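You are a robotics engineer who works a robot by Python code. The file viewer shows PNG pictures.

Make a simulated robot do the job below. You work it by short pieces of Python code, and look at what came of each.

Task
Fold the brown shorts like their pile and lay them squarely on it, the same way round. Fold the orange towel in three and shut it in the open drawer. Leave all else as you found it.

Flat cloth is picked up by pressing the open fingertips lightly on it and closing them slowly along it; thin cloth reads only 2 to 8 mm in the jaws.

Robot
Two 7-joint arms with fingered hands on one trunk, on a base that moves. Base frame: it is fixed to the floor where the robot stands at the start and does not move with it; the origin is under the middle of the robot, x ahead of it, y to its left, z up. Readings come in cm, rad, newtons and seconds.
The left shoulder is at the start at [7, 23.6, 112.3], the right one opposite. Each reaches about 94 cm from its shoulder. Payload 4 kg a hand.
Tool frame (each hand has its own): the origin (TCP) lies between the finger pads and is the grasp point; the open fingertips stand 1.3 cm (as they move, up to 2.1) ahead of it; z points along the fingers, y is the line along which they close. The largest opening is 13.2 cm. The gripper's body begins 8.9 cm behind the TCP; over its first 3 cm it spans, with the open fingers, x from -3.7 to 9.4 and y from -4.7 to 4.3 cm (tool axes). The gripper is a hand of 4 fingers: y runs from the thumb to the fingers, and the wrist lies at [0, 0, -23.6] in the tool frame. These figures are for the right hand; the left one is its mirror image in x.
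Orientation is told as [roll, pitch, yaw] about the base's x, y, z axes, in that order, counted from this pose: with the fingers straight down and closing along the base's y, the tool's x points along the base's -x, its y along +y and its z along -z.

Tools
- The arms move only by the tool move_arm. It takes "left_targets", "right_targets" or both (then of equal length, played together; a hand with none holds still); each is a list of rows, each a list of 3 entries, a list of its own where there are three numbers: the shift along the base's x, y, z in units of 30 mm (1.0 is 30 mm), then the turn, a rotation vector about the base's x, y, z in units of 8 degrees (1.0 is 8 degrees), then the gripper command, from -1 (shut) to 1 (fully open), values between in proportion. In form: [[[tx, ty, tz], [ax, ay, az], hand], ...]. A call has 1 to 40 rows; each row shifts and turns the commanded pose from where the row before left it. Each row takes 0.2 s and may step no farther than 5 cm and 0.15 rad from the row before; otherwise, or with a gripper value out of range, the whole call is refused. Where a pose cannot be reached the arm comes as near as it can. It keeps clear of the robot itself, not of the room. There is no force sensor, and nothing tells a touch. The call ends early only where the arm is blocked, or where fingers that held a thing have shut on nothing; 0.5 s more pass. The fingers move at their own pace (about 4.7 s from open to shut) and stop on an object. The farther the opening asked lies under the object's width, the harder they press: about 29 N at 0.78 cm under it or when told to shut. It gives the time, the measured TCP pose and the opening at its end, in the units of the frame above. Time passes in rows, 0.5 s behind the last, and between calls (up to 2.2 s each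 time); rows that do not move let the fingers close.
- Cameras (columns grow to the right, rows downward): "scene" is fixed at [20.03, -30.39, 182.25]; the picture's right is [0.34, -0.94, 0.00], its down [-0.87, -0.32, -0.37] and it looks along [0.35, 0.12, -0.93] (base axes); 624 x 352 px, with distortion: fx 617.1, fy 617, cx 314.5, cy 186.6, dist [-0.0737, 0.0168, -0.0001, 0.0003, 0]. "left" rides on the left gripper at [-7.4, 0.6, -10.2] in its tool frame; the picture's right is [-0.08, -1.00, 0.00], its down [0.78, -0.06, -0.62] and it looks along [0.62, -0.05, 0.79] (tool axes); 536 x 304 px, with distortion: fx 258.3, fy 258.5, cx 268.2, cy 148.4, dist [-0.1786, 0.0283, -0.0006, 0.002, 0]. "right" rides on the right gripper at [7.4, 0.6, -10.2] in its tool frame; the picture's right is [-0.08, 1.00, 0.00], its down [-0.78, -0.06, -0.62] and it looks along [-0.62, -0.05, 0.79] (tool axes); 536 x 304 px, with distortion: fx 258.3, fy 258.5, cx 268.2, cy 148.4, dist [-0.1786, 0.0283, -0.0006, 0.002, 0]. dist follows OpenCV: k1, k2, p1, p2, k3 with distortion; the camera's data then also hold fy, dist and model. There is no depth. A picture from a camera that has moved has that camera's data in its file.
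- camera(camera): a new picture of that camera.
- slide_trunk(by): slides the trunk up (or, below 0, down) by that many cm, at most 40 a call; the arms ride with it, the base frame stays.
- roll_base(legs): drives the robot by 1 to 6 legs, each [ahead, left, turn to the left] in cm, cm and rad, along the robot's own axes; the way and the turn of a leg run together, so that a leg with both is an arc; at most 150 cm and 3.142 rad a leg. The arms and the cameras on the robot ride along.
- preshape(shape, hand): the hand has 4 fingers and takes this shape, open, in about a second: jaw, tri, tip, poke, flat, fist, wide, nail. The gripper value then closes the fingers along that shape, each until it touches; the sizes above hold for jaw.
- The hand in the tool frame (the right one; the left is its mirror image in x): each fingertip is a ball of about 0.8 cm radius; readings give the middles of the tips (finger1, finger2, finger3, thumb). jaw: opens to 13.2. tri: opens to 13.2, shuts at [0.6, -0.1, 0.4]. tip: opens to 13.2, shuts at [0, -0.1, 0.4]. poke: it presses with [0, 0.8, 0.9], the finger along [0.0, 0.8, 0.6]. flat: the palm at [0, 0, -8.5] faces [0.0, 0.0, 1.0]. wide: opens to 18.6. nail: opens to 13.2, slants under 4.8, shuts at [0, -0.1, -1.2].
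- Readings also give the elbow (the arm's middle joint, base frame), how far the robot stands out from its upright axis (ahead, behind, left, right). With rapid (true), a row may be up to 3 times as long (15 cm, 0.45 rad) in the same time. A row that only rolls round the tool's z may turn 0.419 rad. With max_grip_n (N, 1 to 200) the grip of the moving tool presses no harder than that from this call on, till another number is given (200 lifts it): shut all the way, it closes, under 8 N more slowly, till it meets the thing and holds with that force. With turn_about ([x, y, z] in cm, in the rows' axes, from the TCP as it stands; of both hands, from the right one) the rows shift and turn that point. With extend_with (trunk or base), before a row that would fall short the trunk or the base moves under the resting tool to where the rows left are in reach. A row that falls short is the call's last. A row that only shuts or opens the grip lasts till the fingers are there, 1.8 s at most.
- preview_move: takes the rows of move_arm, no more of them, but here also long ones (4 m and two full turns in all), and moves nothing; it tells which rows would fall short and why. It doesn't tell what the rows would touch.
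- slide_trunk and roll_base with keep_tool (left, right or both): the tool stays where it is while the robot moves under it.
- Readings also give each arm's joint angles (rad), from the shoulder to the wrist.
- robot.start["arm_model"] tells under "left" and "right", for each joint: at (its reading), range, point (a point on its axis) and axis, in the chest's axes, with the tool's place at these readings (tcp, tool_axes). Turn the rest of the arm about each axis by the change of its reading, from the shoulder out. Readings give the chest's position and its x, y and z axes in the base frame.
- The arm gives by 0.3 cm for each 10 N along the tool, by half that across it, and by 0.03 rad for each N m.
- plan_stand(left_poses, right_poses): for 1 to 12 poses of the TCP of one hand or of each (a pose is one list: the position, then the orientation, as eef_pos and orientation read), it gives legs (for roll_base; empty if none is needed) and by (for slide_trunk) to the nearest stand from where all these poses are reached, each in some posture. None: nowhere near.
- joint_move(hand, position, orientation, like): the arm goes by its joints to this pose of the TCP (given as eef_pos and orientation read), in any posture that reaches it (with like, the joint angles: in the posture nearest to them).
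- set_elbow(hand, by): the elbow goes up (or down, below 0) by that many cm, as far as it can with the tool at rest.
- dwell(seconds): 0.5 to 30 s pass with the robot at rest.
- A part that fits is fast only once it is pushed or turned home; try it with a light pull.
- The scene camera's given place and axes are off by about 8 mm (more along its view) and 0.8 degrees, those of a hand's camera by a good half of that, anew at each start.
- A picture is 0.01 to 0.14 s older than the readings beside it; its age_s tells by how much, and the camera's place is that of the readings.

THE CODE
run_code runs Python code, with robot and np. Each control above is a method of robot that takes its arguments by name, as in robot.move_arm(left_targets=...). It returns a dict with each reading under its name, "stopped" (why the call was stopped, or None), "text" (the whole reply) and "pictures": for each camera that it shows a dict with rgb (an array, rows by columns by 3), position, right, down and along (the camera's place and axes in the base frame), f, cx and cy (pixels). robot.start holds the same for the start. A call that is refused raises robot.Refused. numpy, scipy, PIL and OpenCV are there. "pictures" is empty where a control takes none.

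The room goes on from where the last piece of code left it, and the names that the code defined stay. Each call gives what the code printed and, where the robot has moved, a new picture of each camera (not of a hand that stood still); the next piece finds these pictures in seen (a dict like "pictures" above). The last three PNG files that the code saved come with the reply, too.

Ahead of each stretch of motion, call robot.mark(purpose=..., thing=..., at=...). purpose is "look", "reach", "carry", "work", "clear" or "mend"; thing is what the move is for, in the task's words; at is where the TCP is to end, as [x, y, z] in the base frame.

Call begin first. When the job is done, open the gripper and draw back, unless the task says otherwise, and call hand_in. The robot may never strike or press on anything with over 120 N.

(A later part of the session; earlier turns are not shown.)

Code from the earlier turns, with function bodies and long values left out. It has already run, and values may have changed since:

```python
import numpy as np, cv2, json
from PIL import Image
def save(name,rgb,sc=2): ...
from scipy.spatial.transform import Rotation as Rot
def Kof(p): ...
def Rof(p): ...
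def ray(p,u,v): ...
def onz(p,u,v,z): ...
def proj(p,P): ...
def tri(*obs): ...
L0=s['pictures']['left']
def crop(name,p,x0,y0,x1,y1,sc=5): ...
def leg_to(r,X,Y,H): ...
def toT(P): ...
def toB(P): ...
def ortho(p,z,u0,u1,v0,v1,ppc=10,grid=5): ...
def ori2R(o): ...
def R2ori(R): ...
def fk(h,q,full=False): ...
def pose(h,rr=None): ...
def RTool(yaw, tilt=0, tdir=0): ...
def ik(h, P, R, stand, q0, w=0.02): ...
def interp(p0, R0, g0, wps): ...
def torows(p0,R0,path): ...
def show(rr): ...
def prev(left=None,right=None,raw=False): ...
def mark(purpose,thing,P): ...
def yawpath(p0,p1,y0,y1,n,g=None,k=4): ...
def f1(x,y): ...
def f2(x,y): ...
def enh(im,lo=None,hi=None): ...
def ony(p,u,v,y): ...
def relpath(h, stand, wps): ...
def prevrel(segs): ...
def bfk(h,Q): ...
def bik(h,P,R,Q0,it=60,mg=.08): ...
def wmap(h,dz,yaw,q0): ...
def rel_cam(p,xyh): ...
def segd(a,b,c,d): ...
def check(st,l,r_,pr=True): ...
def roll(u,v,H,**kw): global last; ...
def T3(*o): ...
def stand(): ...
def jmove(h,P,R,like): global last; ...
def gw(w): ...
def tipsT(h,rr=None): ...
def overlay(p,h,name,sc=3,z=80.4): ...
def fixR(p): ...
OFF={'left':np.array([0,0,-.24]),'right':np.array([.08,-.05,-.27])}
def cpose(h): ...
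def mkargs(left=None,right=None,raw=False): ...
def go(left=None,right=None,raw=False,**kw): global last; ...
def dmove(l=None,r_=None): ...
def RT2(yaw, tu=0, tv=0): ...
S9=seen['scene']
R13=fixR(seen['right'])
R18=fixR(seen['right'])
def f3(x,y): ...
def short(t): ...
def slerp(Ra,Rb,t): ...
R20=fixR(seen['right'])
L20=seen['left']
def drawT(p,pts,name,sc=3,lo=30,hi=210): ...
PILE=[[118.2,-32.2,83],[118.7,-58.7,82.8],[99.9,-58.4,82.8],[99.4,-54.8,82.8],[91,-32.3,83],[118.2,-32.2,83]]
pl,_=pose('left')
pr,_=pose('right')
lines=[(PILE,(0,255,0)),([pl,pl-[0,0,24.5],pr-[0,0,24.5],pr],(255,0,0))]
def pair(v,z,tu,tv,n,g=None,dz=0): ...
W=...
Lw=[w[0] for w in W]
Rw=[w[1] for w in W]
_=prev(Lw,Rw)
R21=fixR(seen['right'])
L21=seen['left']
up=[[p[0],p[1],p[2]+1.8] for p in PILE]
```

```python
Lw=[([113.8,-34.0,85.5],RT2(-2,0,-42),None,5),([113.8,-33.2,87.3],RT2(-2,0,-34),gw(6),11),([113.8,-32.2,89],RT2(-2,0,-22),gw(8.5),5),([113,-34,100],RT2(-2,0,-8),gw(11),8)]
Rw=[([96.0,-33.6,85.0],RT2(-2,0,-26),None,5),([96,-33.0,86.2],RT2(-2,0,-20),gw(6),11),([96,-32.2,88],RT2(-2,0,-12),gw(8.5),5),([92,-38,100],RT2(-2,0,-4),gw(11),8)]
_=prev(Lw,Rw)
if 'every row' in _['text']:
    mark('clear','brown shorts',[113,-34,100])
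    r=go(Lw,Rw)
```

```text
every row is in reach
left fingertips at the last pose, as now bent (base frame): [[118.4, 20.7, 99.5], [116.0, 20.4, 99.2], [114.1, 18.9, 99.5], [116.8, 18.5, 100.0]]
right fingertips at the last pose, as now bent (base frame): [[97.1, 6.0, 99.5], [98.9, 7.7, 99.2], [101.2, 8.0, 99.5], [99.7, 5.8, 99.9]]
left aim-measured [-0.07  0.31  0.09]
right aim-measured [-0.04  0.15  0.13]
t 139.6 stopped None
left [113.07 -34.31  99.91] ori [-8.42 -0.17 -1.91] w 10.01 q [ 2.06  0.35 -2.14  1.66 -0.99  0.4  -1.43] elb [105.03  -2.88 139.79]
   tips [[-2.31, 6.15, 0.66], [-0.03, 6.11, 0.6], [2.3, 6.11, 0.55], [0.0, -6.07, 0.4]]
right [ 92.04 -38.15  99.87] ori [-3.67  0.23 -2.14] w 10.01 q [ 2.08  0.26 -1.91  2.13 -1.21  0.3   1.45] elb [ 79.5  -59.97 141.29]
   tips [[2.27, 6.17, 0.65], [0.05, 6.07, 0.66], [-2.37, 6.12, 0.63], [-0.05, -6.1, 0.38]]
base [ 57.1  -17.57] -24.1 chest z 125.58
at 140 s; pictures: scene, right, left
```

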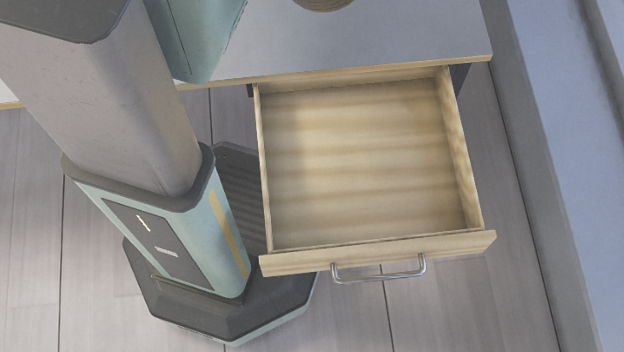

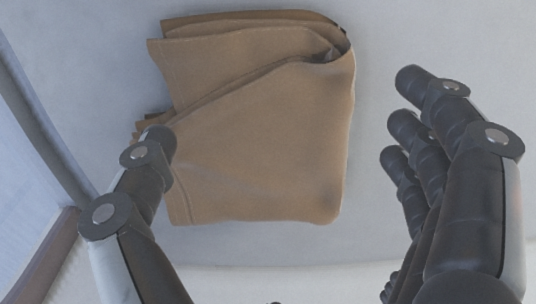

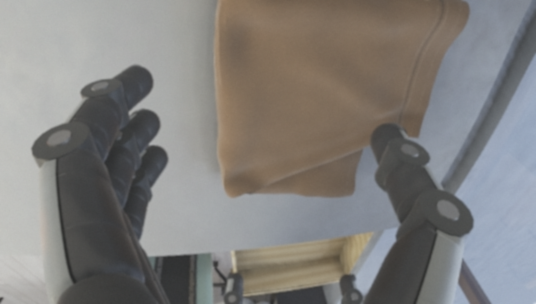

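```python
R22=fixR(seen['right']);L22=seen['left']
drawT(R22,[(PILE,(0,255,0))],'a.png',lo=30,hi=190);drawT(L22,[(PILE,(0,255,0))],'b.png',lo=40,hi=190)
Image.fromarray(np.hstack([ortho(R22,85,82,126,-66,-26,18,grid=2),ortho(L22,85,82,126,-66,-26,18,grid=2)])).save('c.png')
print('fold near',T3((R22,350,52),(L22,229,195)),'hem outer upper',T3((R22,146,39),(L22,354,193)),'waist centre',T3((R22,170,224),(L22,468,10)))
```

```text
fold near (array([ 92.84, -31.84,  85.15]), [0.01, 0.01]) hem outer upper (array([ 89.44, -52.36,  84.11]), [0.14, 0.14]) waist centre (array([119.08, -59.6 ,  85.31]), [0.52, 0.52])
at 140 s; pictures: a.png, b.png, c.png
```

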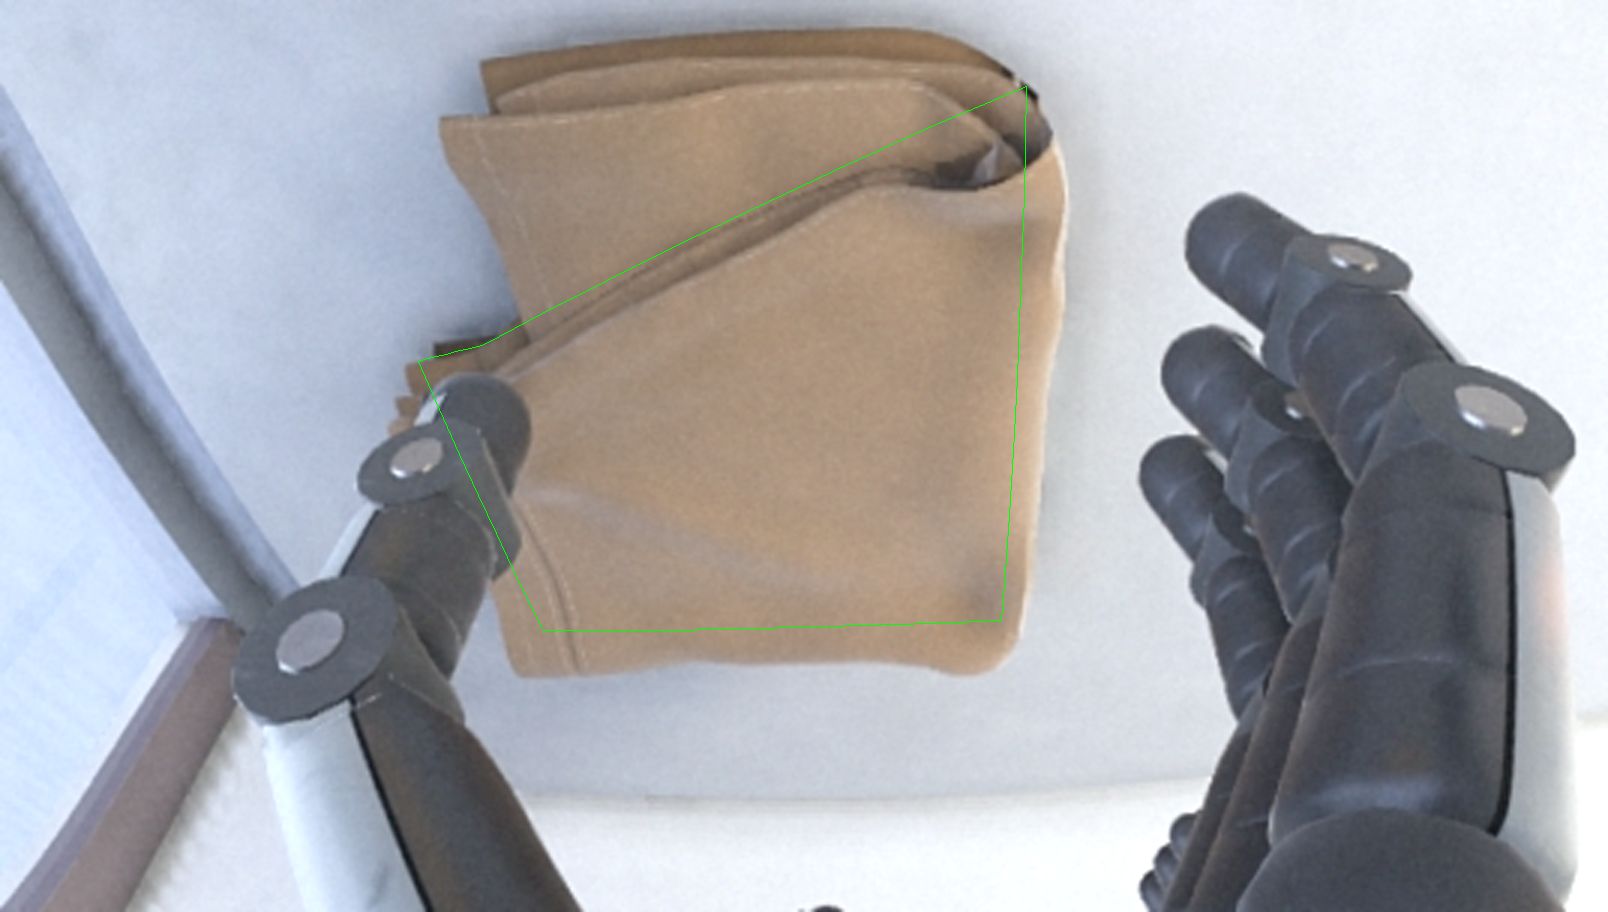

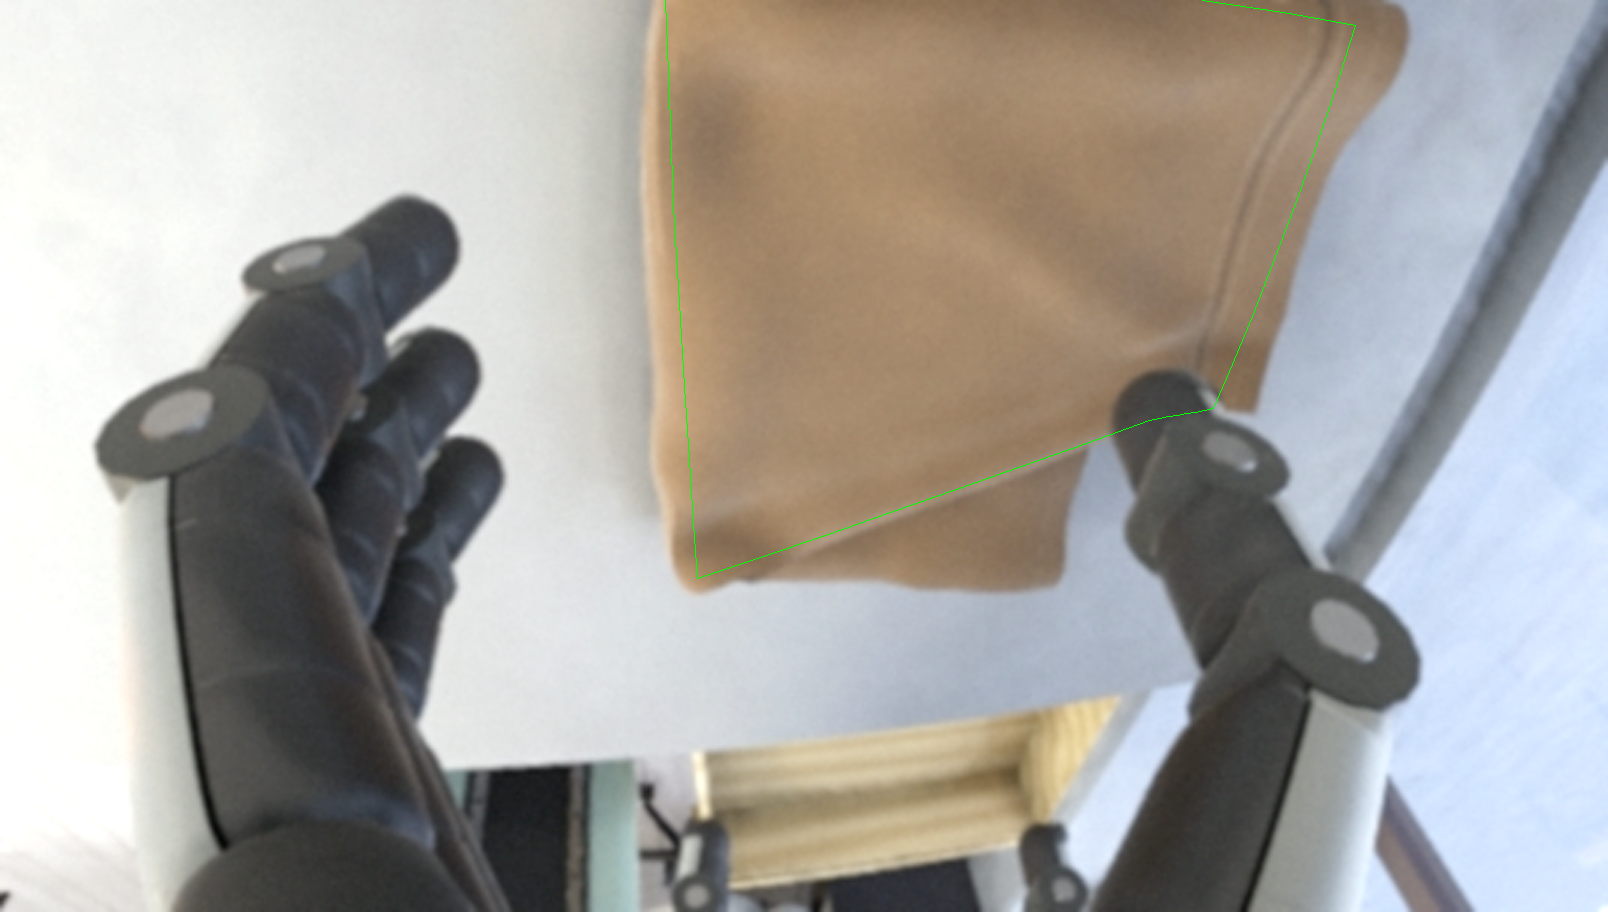

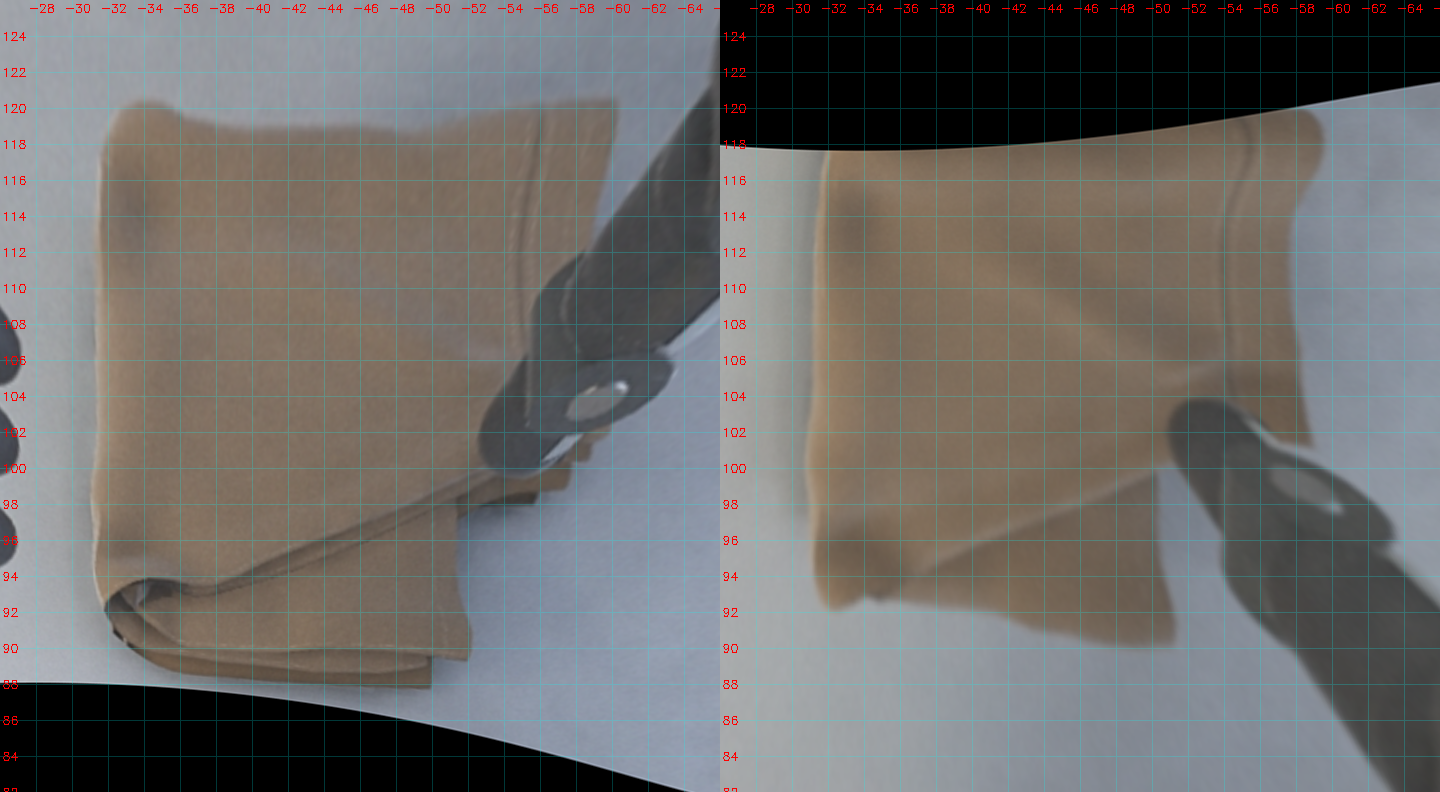

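```python
print('towel near right',toT(onz(R13,351,295,80.4)),toT(onz(R18,356,299.5,80.4)))
mark('reach','orange towel',[80.5,48.2,100])
r=roll(40,47,8)
```

```text
towel near right [71.24 48.35 80.4 ] [71.04 48.51 80.4 ]
leg [-26.31  62.35   0.56]
t 143.6 stopped None
left [96.99 63.93 99.87] ori [-8.31 -0.17 30.69] w 11.0 q [ 2.06  0.35 -2.14  1.66 -0.99  0.4  -1.43] elb [ 73.2   86.24 139.79]
   tips [[-2.26, 6.27, 0.5], [-0.01, 6.31, 0.61], [2.36, 6.24, 0.58], [-0.11, -6.54, 0.35]]
right [81.42 49.36 99.78] ori [-3.55  0.29 30.52] w 10.91 q [ 2.08  0.26 -1.91  2.13 -1.21  0.3   1.45] elb [ 82.53  24.38 141.31]
   tips [[2.23, 6.27, 0.46], [0.07, 6.24, 0.64], [-2.32, 6.27, 0.43], [-0.08, -6.47, 0.36]]
base [40.91 47.97] 8.5 chest z 125.57
at 144 s; pictures: scene, right, left
```

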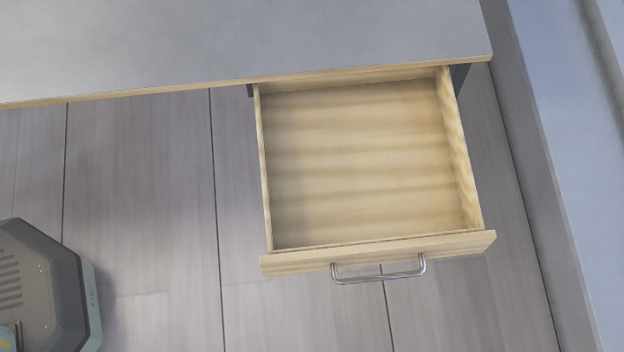

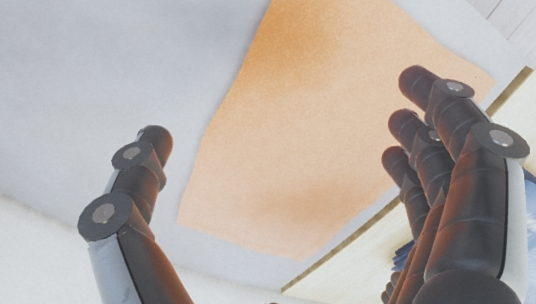

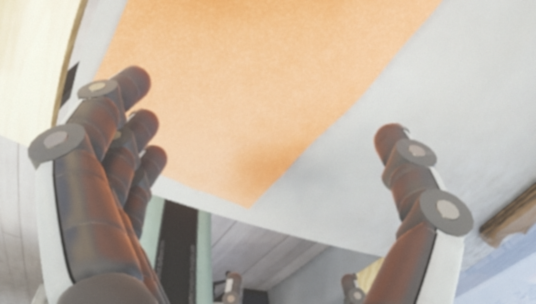

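```python
R23=fixR(seen['right']);L23=seen['left']
Image.fromarray(np.hstack([ortho(R23,80.4,60,130,36,90,14,grid=2),ortho(L23,80.1,60,130,36,90,14,grid=2)])).save('a.png')
```

```text
at 144 s; pictures: a.png
```

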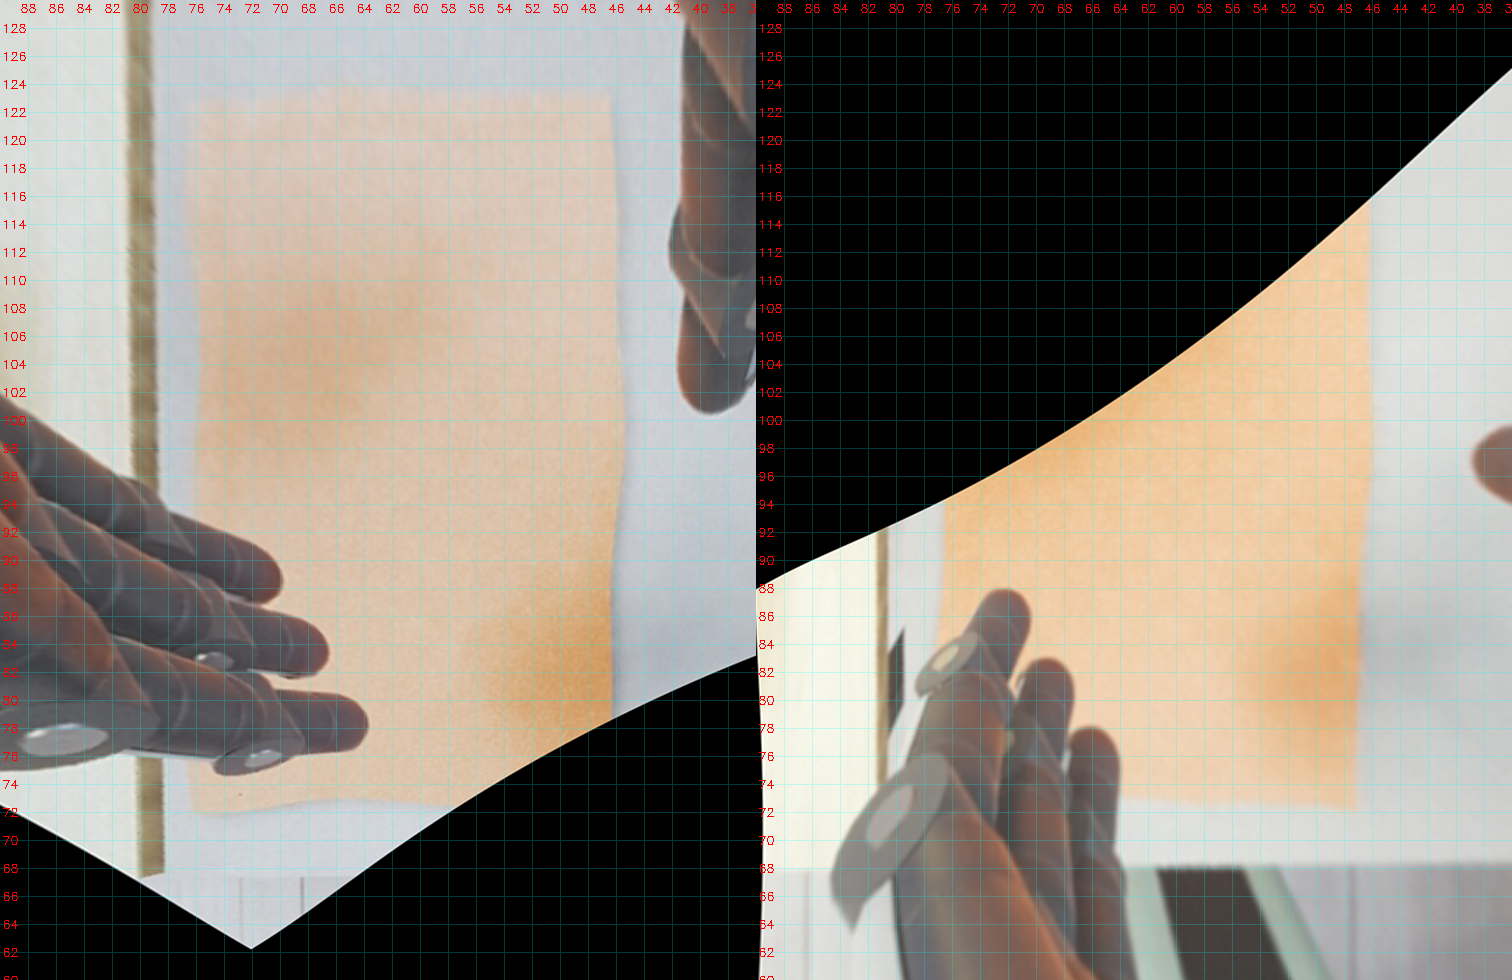

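```python
stA=stand();stB=(54.3,stA[1],stA[2],stA[3])
def two(u,z,tu,yaw=90): return ([u,73,z],RT2(yaw,tu,0)),([u,50.2,z],RT2(yaw,tu,0))
for t in(-20,-28,-35,-45):
    segs=[(stA,*two(74.4,81.3,0)),(stA,*two(80.5,90,-5)),(stB,*two(97,86,t*.7)),(stB,*two(99.2,83,t)),(stB,*two(103,85,t*.6)),(stB,*two(120,88,0)),(stB,*two(120,81.2,-6))]
    print(t,short(prevrel(segs)))
stC=(40,stA[1],stA[2],stA[3])
for t in(30,40,50):
    segs=[(stB,*two(113,90,0)),(stC,*two(96,87,t*.7)),(stC,*two(93.5,84,t)),(stC,*two(89,86,t*.6)),(stC,*two(91,82,0))]
    print(t,short(prevrel(segs)))
```

```text
-20 left hand would fall short: row 7 (row 7: joint 3 at its end (1 is at the shoulder); short by 0.9 cm and 0.017 rad; another postur
-28 left hand would fall short: row 7 (row 7: joint 3 at its end (1 is at the shoulder); short by 1.0 cm and 0.017 rad; another postur
-35 left hand would fall short: row 7 (row 7: joint 3 at its end (1 is at the shoulder); short by 1.1 cm and 0.017 rad; another postur
-45 left hand would fall short: row 4, 5, 7 (row 4: joint 3, 5 at its end (1 is at the shoulder); short by 1.2 cm and 0.07 rad; anothe
30 every row is in reach
40 every row is in reach
50 every row is in reach
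at 144 s; pictures: scene
```

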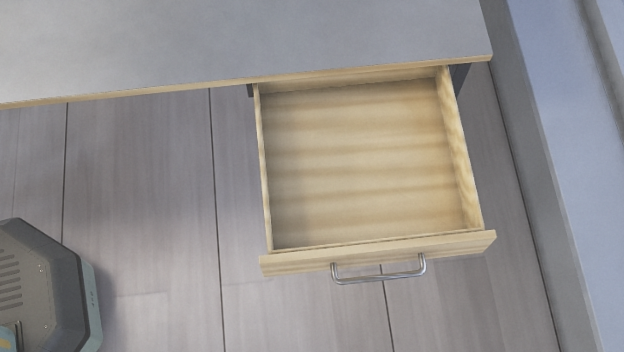

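```python
Lw=[([80,71,91],RTool(75),gw(6.5),10),([74.6,73.1,85],RTool(90),gw(4),6),([74.5,73.1,83],None,None,2)]
Rw=[([76.5,50,91],RTool(75),gw(6.5),10),([74.6,50.4,85],RTool(90),gw(4),6),([74.5,50.4,83],None,None,2)]
_=prev(Lw,Rw)
if 'every row' in _['text']:
    mark('reach','orange towel, near corners',[74.5,73.1,83])
    r=go(Lw,Rw)
```

```text
every row is in reach
left fingertips at the last pose, as now bent (base frame): [[28.0, 97.6, 82.3], [29.0, 95.5, 82.2], [30.1, 93.5, 82.2], [40.5, 101.2, 82.5]]
right fingertips at the last pose, as now bent (base frame): [[40.0, 73.2, 82.4], [39.0, 75.3, 82.3], [37.9, 77.4, 82.4], [50.4, 81.0, 82.5]]
left aim-measured [-0.04  0.23  0.18]
right aim-measured [0.05 0.07 0.06]
t 148.4 stopped None
left [74.54 72.87 82.82] ori [ 0.    0.17 89.88] w 3.97 q [ 1.72  0.71 -2.2   2.25 -1.07 -0.23 -0.28] elb [ 69.11  96.96 128.1 ]
   tips [[-2.29, 2.83, 0.56], [0.01, 2.72, 0.47], [2.31, 2.74, 0.52], [0.06, -2.85, 0.29]]
right [74.45 50.33 82.94] ori [ 0.11 -0.11 90.  ] w 3.91 q [ 1.77  0.09 -2.18  2.14 -0.96 -0.13  0.52] elb [ 85.62  30.2  130.7 ]
   tips [[2.32, 2.79, 0.48], [0.02, 2.69, 0.52], [-2.27, 2.81, 0.51], [-0.02, -2.94, 0.45]]
base [40.91 47.99] 8.5 chest z 125.57
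at 148 s; pictures: scene, right, left
```

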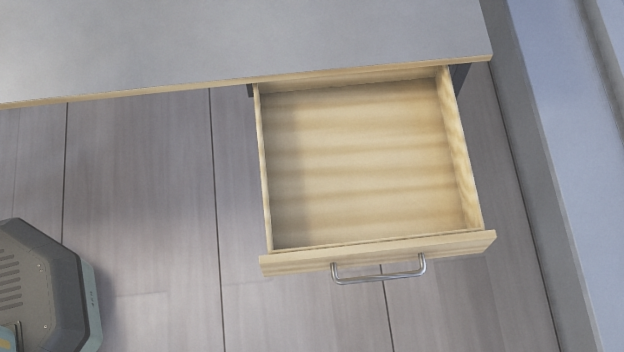

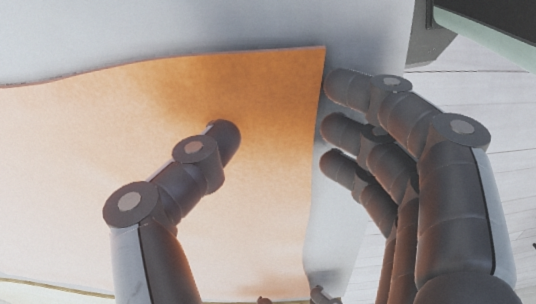

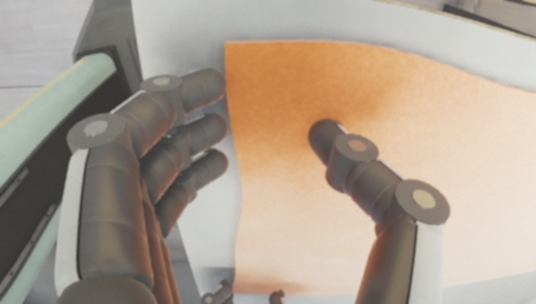

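```python
R24=fixR(seen['right']);L24=seen['left']
overlay(R24,'right','a.png',z=80.3);overlay(L24,'left','b.png',z=80.0)
print(tipsT('left'),tipsT('right'))
```

```text
[[71.71 75.16 82.25]
 [71.82 72.86 82.35]
 [71.79 70.56 82.31]
 [77.39 72.8  82.53]] [[71.66 48.01 82.46]
 [71.76 50.31 82.43]
 [71.64 52.6  82.44]
 [77.39 50.35 82.48]]
at 148 s; pictures: a.png, b.png
```

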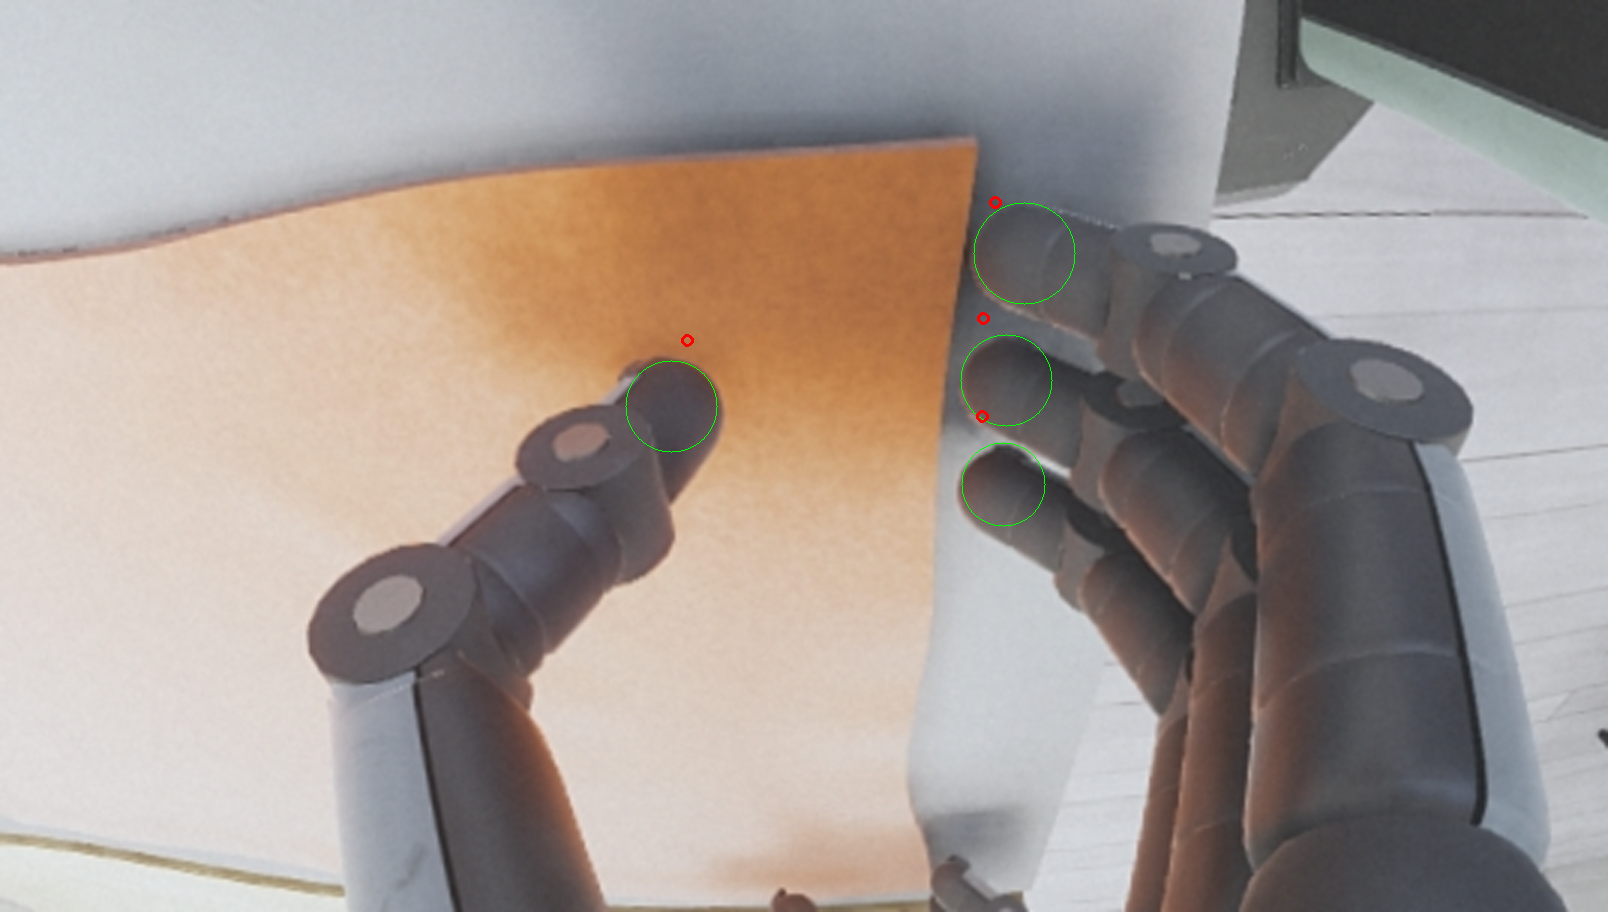

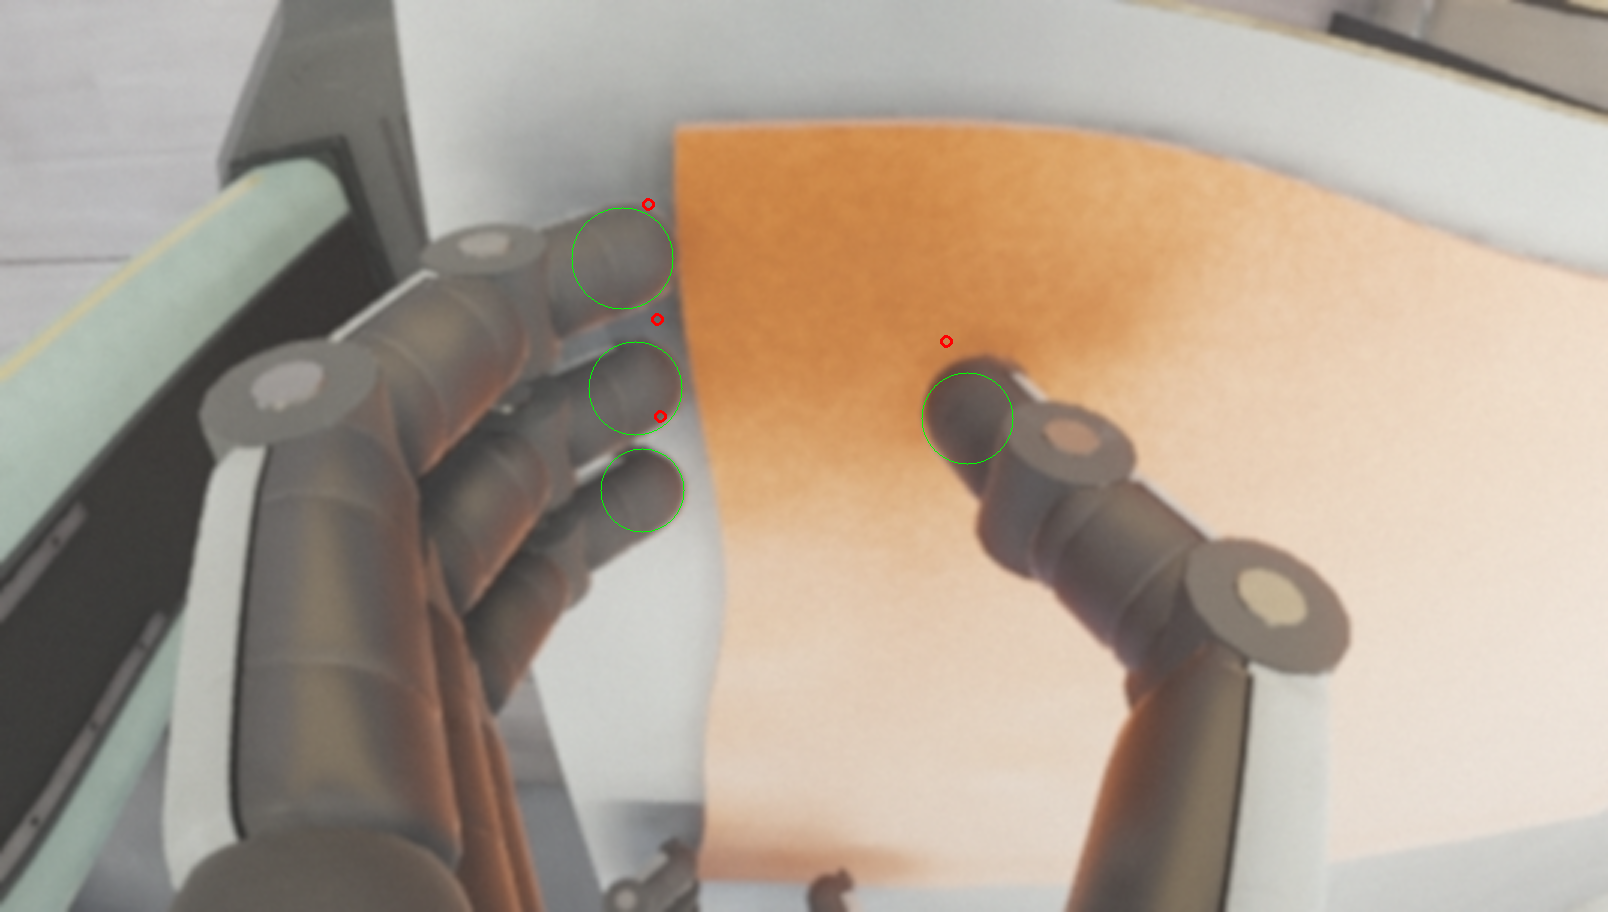

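```python
mark('reach','orange towel, near corners',[74.5,73.1,80.9])
r=go([([74.5,73.1,80.95],RT2(90,-1,0),None,4)],[([74.5,50.4,81.25],RT2(90,0,0),None,4)])
```

```text
left aim-measured [-0.12  0.24 -0.34]
right aim-measured [ 0.02 -0.04 -0.41]
t 149.6 stopped None
left [74.62 72.86 81.29] ori [ 0.17 -0.29 89.88] w 4.03 q [ 1.67  0.7  -2.19  2.2  -1.07 -0.26 -0.3 ] elb [ 69.5   96.64 126.49]
   tips [[-2.29, 2.83, 0.56], [0.0, 2.82, 0.52], [2.31, 2.74, 0.52], [0.06, -2.85, 0.29]]
right [74.48 50.44 81.66] ori [-0.8  -0.11 90.  ] w 4.03 q [ 1.74  0.07 -2.2   2.12 -0.96 -0.17  0.52] elb [ 85.74  30.68 129.6 ]
   tips [[2.32, 2.79, 0.48], [0.02, 2.69, 0.52], [-2.27, 2.81, 0.51], [-0.04, -2.87, 0.32]]
base [40.91 47.99] 8.5 chest z 125.62
at 150 s; pictures: scene, right, left
```

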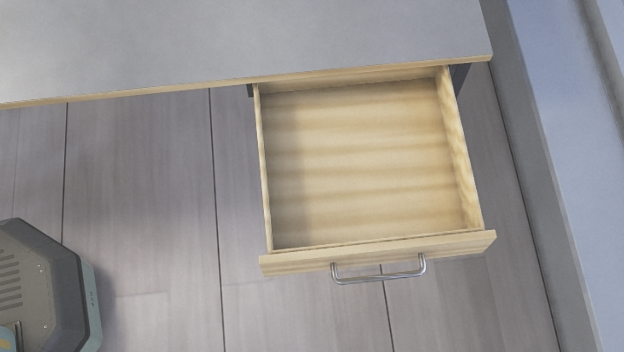

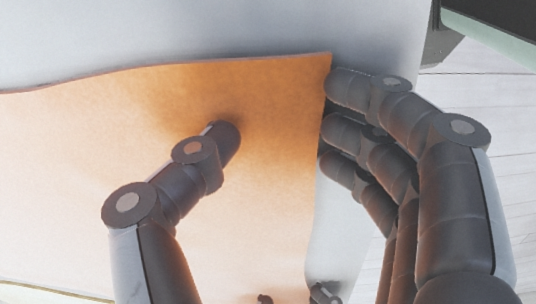

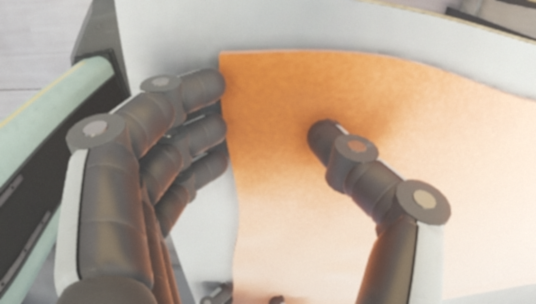

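```python
mark('work','orange towel, fold the near third',[78,73.1,86])
Lw=[([76.1,73.1,81.0],RT2(90,1.5,0),-1,10),(None,None,-1,3),([78,73.1,86],RT2(90,-3,0),None,5)]
Rw=[([76.1,50.4,81.3],RT2(90,1.5,0),-1,10),(None,None,-1,3),([78,50.4,86.3],RT2(90,-3,0),None,5)]
r=go(Lw,Rw)
```

```text
left aim-measured [-0.01  0.33  0.14]
right aim-measured [ 0.13 -0.21  0.16]
t 153.7 stopped None
left [78.01 72.77 85.86] ori [ 3.61  0.   90.28] w 0.4 q [ 1.76  0.68 -2.11  2.13 -1.16 -0.03 -0.32] elb [ 69.7  96.1 129.4]
   tips [[-2.3, -0.35, -0.17], [-0.07, 1.36, 0.49], [2.33, 0.4, 0.24], [0.04, -0.26, -0.13]]
right [77.87 50.61 86.14] ori [ 3.5   0.23 90.23] w 0.68 q [ 1.84  0.16 -2.14  2.07 -0.96  0.05  0.41] elb [ 85.43  27.74 133.2 ]
   tips [[2.27, 0.3, 0.2], [0.13, 1.38, 0.53], [-2.3, 0.52, 0.24], [0.07, -0.33, -0.17]]
base [40.91 47.98] 8.5 chest z 125.55
at 154 s; pictures: scene, right, left
```

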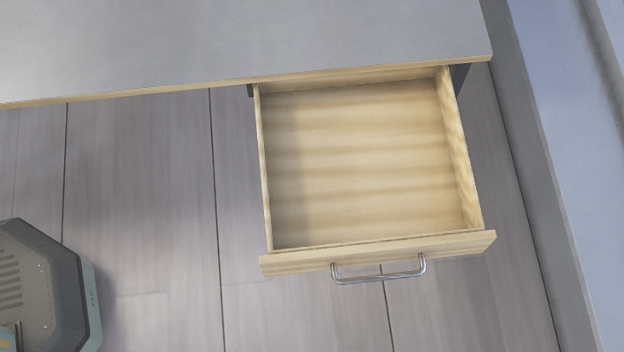

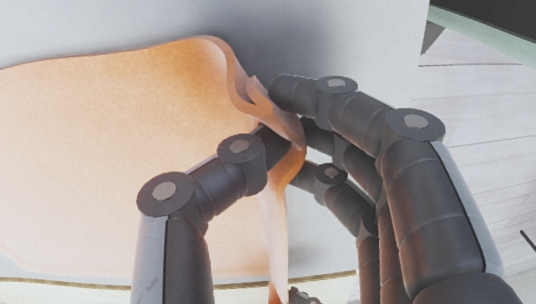

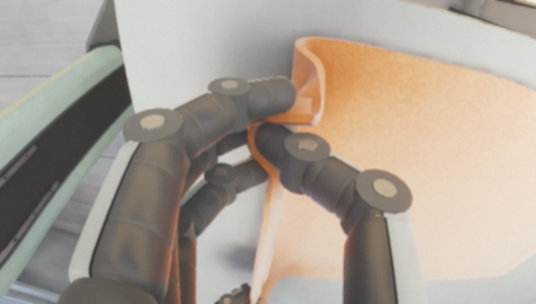

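```python
b9=np.array([55.57,16.76]);Rh=Rot.from_euler('z',-30.3,degrees=True).as_matrix()[:2,:2]
for z in(3,8):
    P=[toT(onz(S9,u,v,z))[:2] for u,v in[(214,266),(185,333),(18,328),(100,358)]]
    print(z,[(Rh.T@(p-b9)).round(1) for p in P])
print([(Rh.T@(toT(onz(S9,u,v,16.5))[:2]-b9)).round(1) for u,v in[(116,160),(185,189),(208,258),(44,184)]])
Image.fromarray(ortho(S9,5,15,95,-25,55,10)).save('a.png')
crop('b.png',L0,0,30,100,110,8)
```

```text
3 [array([ 12. , -25.6]), array([ -9.1, -27. ]), array([-28.3,  18.5]), array([-25.5,  -8. ])]
8 [array([ 11.2, -26.9]), array([ -9.3, -28.2]), array([-28.,  16.]), array([-25.2,  -9.8])]
[array([26.4, 12.4]), array([ 26.7, -10.9]), array([ 11.1, -26.5]), array([11.1, 28.1])]
at 154 s; pictures: a.png, b.png
```

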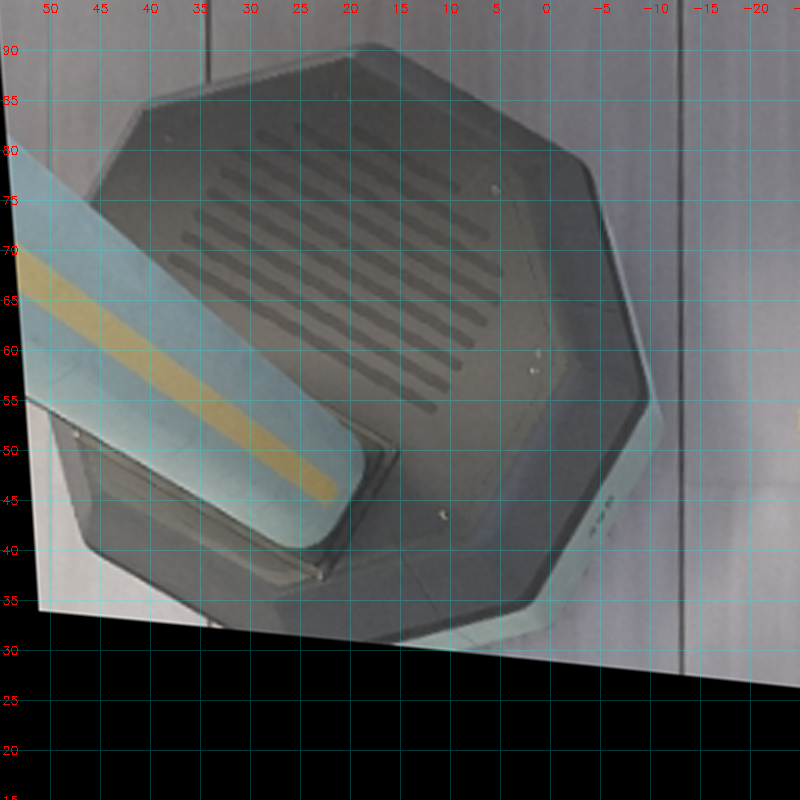

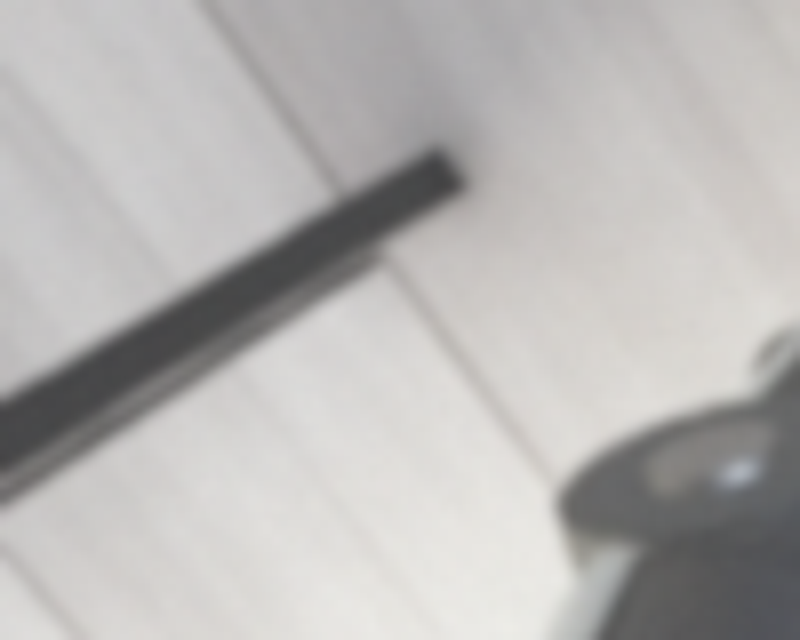

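```python
print([toT(onz(L0,u,v,0)) for u,v in[(55.2,48.3),(58.3,53)]])
mark('work','orange towel, fold the near third',[99.2,73,83])
r=go([([81.5,73.1,88.3],RT2(90,-8,0),None,4)],[([81.5,50.4,88.6],RT2(90,-8,0),None,4)])
r=roll(54.6,47.4,8.5)
Lw=[([97.6,73.0,86],RT2(90,-24,0),None,5),([99.2,73.0,83.0],RT2(90,-34,0),None,5)]
Rw=[([97.6,50.3,86.3],RT2(90,-24,0),None,5),([99.2,50.3,83.3],RT2(90,-34,0),None,5)]
_=prev(Lw,Rw)
if 'every row' in _['text']: r=go(Lw,Rw)
```

```text
[array([73.53, 75.38,  0.  ]), array([71.05, 75.43,  0.  ])]
left aim-measured [-0.08  0.39  0.18]
right aim-measured [-0.01 -0.16  0.14]
t 154.9 stopped None
left [81.58 72.71 88.12] ori [ 8.08  0.4  89.88] w 0.4 q [ 1.81  0.62 -2.09  1.97 -1.19  0.16 -0.41] elb [ 71.05  94.32 131.11]
   tips [[-2.3, -0.35, -0.17], [0.02, 1.4, 0.6], [2.33, 0.4, 0.24], [0.04, -0.26, -0.13]]
right [81.51 50.56 88.46] ori [ 7.96 -0.17 89.88] w 0.68 q [ 1.88  0.22 -2.13  1.96 -0.97  0.23  0.27] elb [ 85.21  25.71 134.3 ]
   tips [[2.27, 0.3, 0.2], [0.0, 1.46, 0.58], [-2.3, 0.52, 0.24], [0.07, -0.33, -0.17]]
base [40.91 47.99] 8.5 chest z 125.48
leg [13.45 -2.61 -0.  ]
t 156.8 stopped None
left [95.74 71.95 88.05] ori [ 8.08  0.4  89.59] w 0.4 q [ 1.81  0.62 -2.09  1.97 -1.19  0.16 -0.41] elb [ 85.25  93.57 131.  ]
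   tips [[-2.3, -0.35, -0.17], [0.02, 1.4, 0.6], [2.33, 0.4, 0.24], [0.04, -0.26, -0.13]]
right [95.57 49.8  88.43] ori [ 8.02 -0.23 89.59] w 0.53 q [ 1.88  0.22 -2.13  1.96 -0.97  0.23  0.27] elb [ 99.09  24.92 134.29]
   tips [[2.27, 0.3, 0.2], [0.0, 1.46, 0.58], [-2.3, 0.52, 0.24], [-0.06, -0.34, 0.05]]
base [55.13 47.47] 8.2 chest z 125.49
every row is in reach
left fingertips at the last pose, as now bent (base frame): [[56.2, 111.1, 82.8], [55.5, 108.3, 83.1], [57.5, 106.7, 82.8], [57.2, 109.1, 82.8]]
right fingertips at the last pose, as now bent (base frame): [[67.4, 86.9, 83.2], [65.3, 88.4, 83.5], [65.2, 90.9, 83.2], [67.0, 89.2, 83.0]]
left aim-measured [-0.11  0.61  0.13]
right aim-measured [-0.04 -0.33  0.08]
t 159.3 stopped None
left [99.31 72.39 82.87] ori [33.8   0.11 89.82] w 0.28 q [ 1.64  0.16 -2.37  1.17 -1.31  0.79 -0.87] elb [ 92.48  80.11 125.79]
   tips [[-2.3, -0.35, -0.17], [0.02, 1.4, 0.6], [2.33, 0.3, 0.24], [-0.03, -0.25, -0.02]]
right [99.24 50.63 83.22] ori [33.8  -0.17 89.94] w 0.37 q [ 1.66  0.05 -2.29  1.3  -0.98  0.85 -0.17] elb [ 99.81  30.71 126.79]
   tips [[2.27, 0.3, 0.2], [0.08, 1.54, 0.73], [-2.26, 0.3, 0.27], [0.0, -0.25, -0.1]]
base [55.13 47.47] 8.2 chest z 125.65
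at 159 s; pictures: scene, right, left
```

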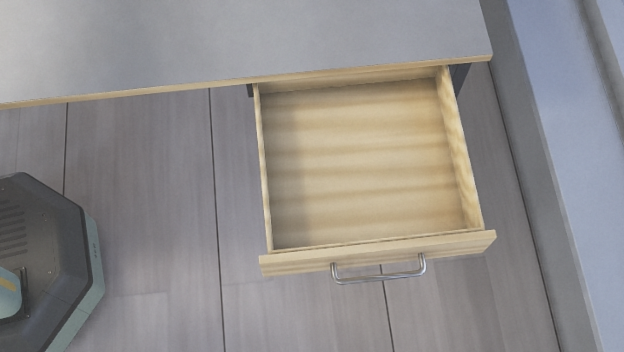

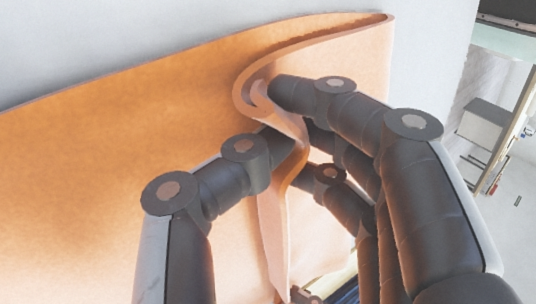

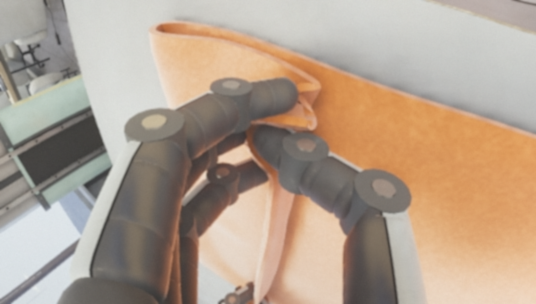

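```python
R25=fixR(seen['right']);L25=seen['left']
print('fold A right',toT(onz(R25,394,17,80.9)),'left',toT(onz(L25,150,28,80.5)))
_go=go
def go(*a,**k):
    rr=_go(*a,**k)
    for h in OFF: OFF[h]=np.array([0,0,OFF[h][2] if OFF[h][2]<-.17 else 0.])
    return rr
for h in OFF: OFF[h]=np.zeros(3)
crop('a.png',R25,180,0,420,200,5);crop('b.png',L25,130,0,370,200,5)
```

```text
fold A right [87.44 46.96 80.9 ] left [87.12 75.37 80.5 ]
at 159 s; pictures: a.png, b.png
```

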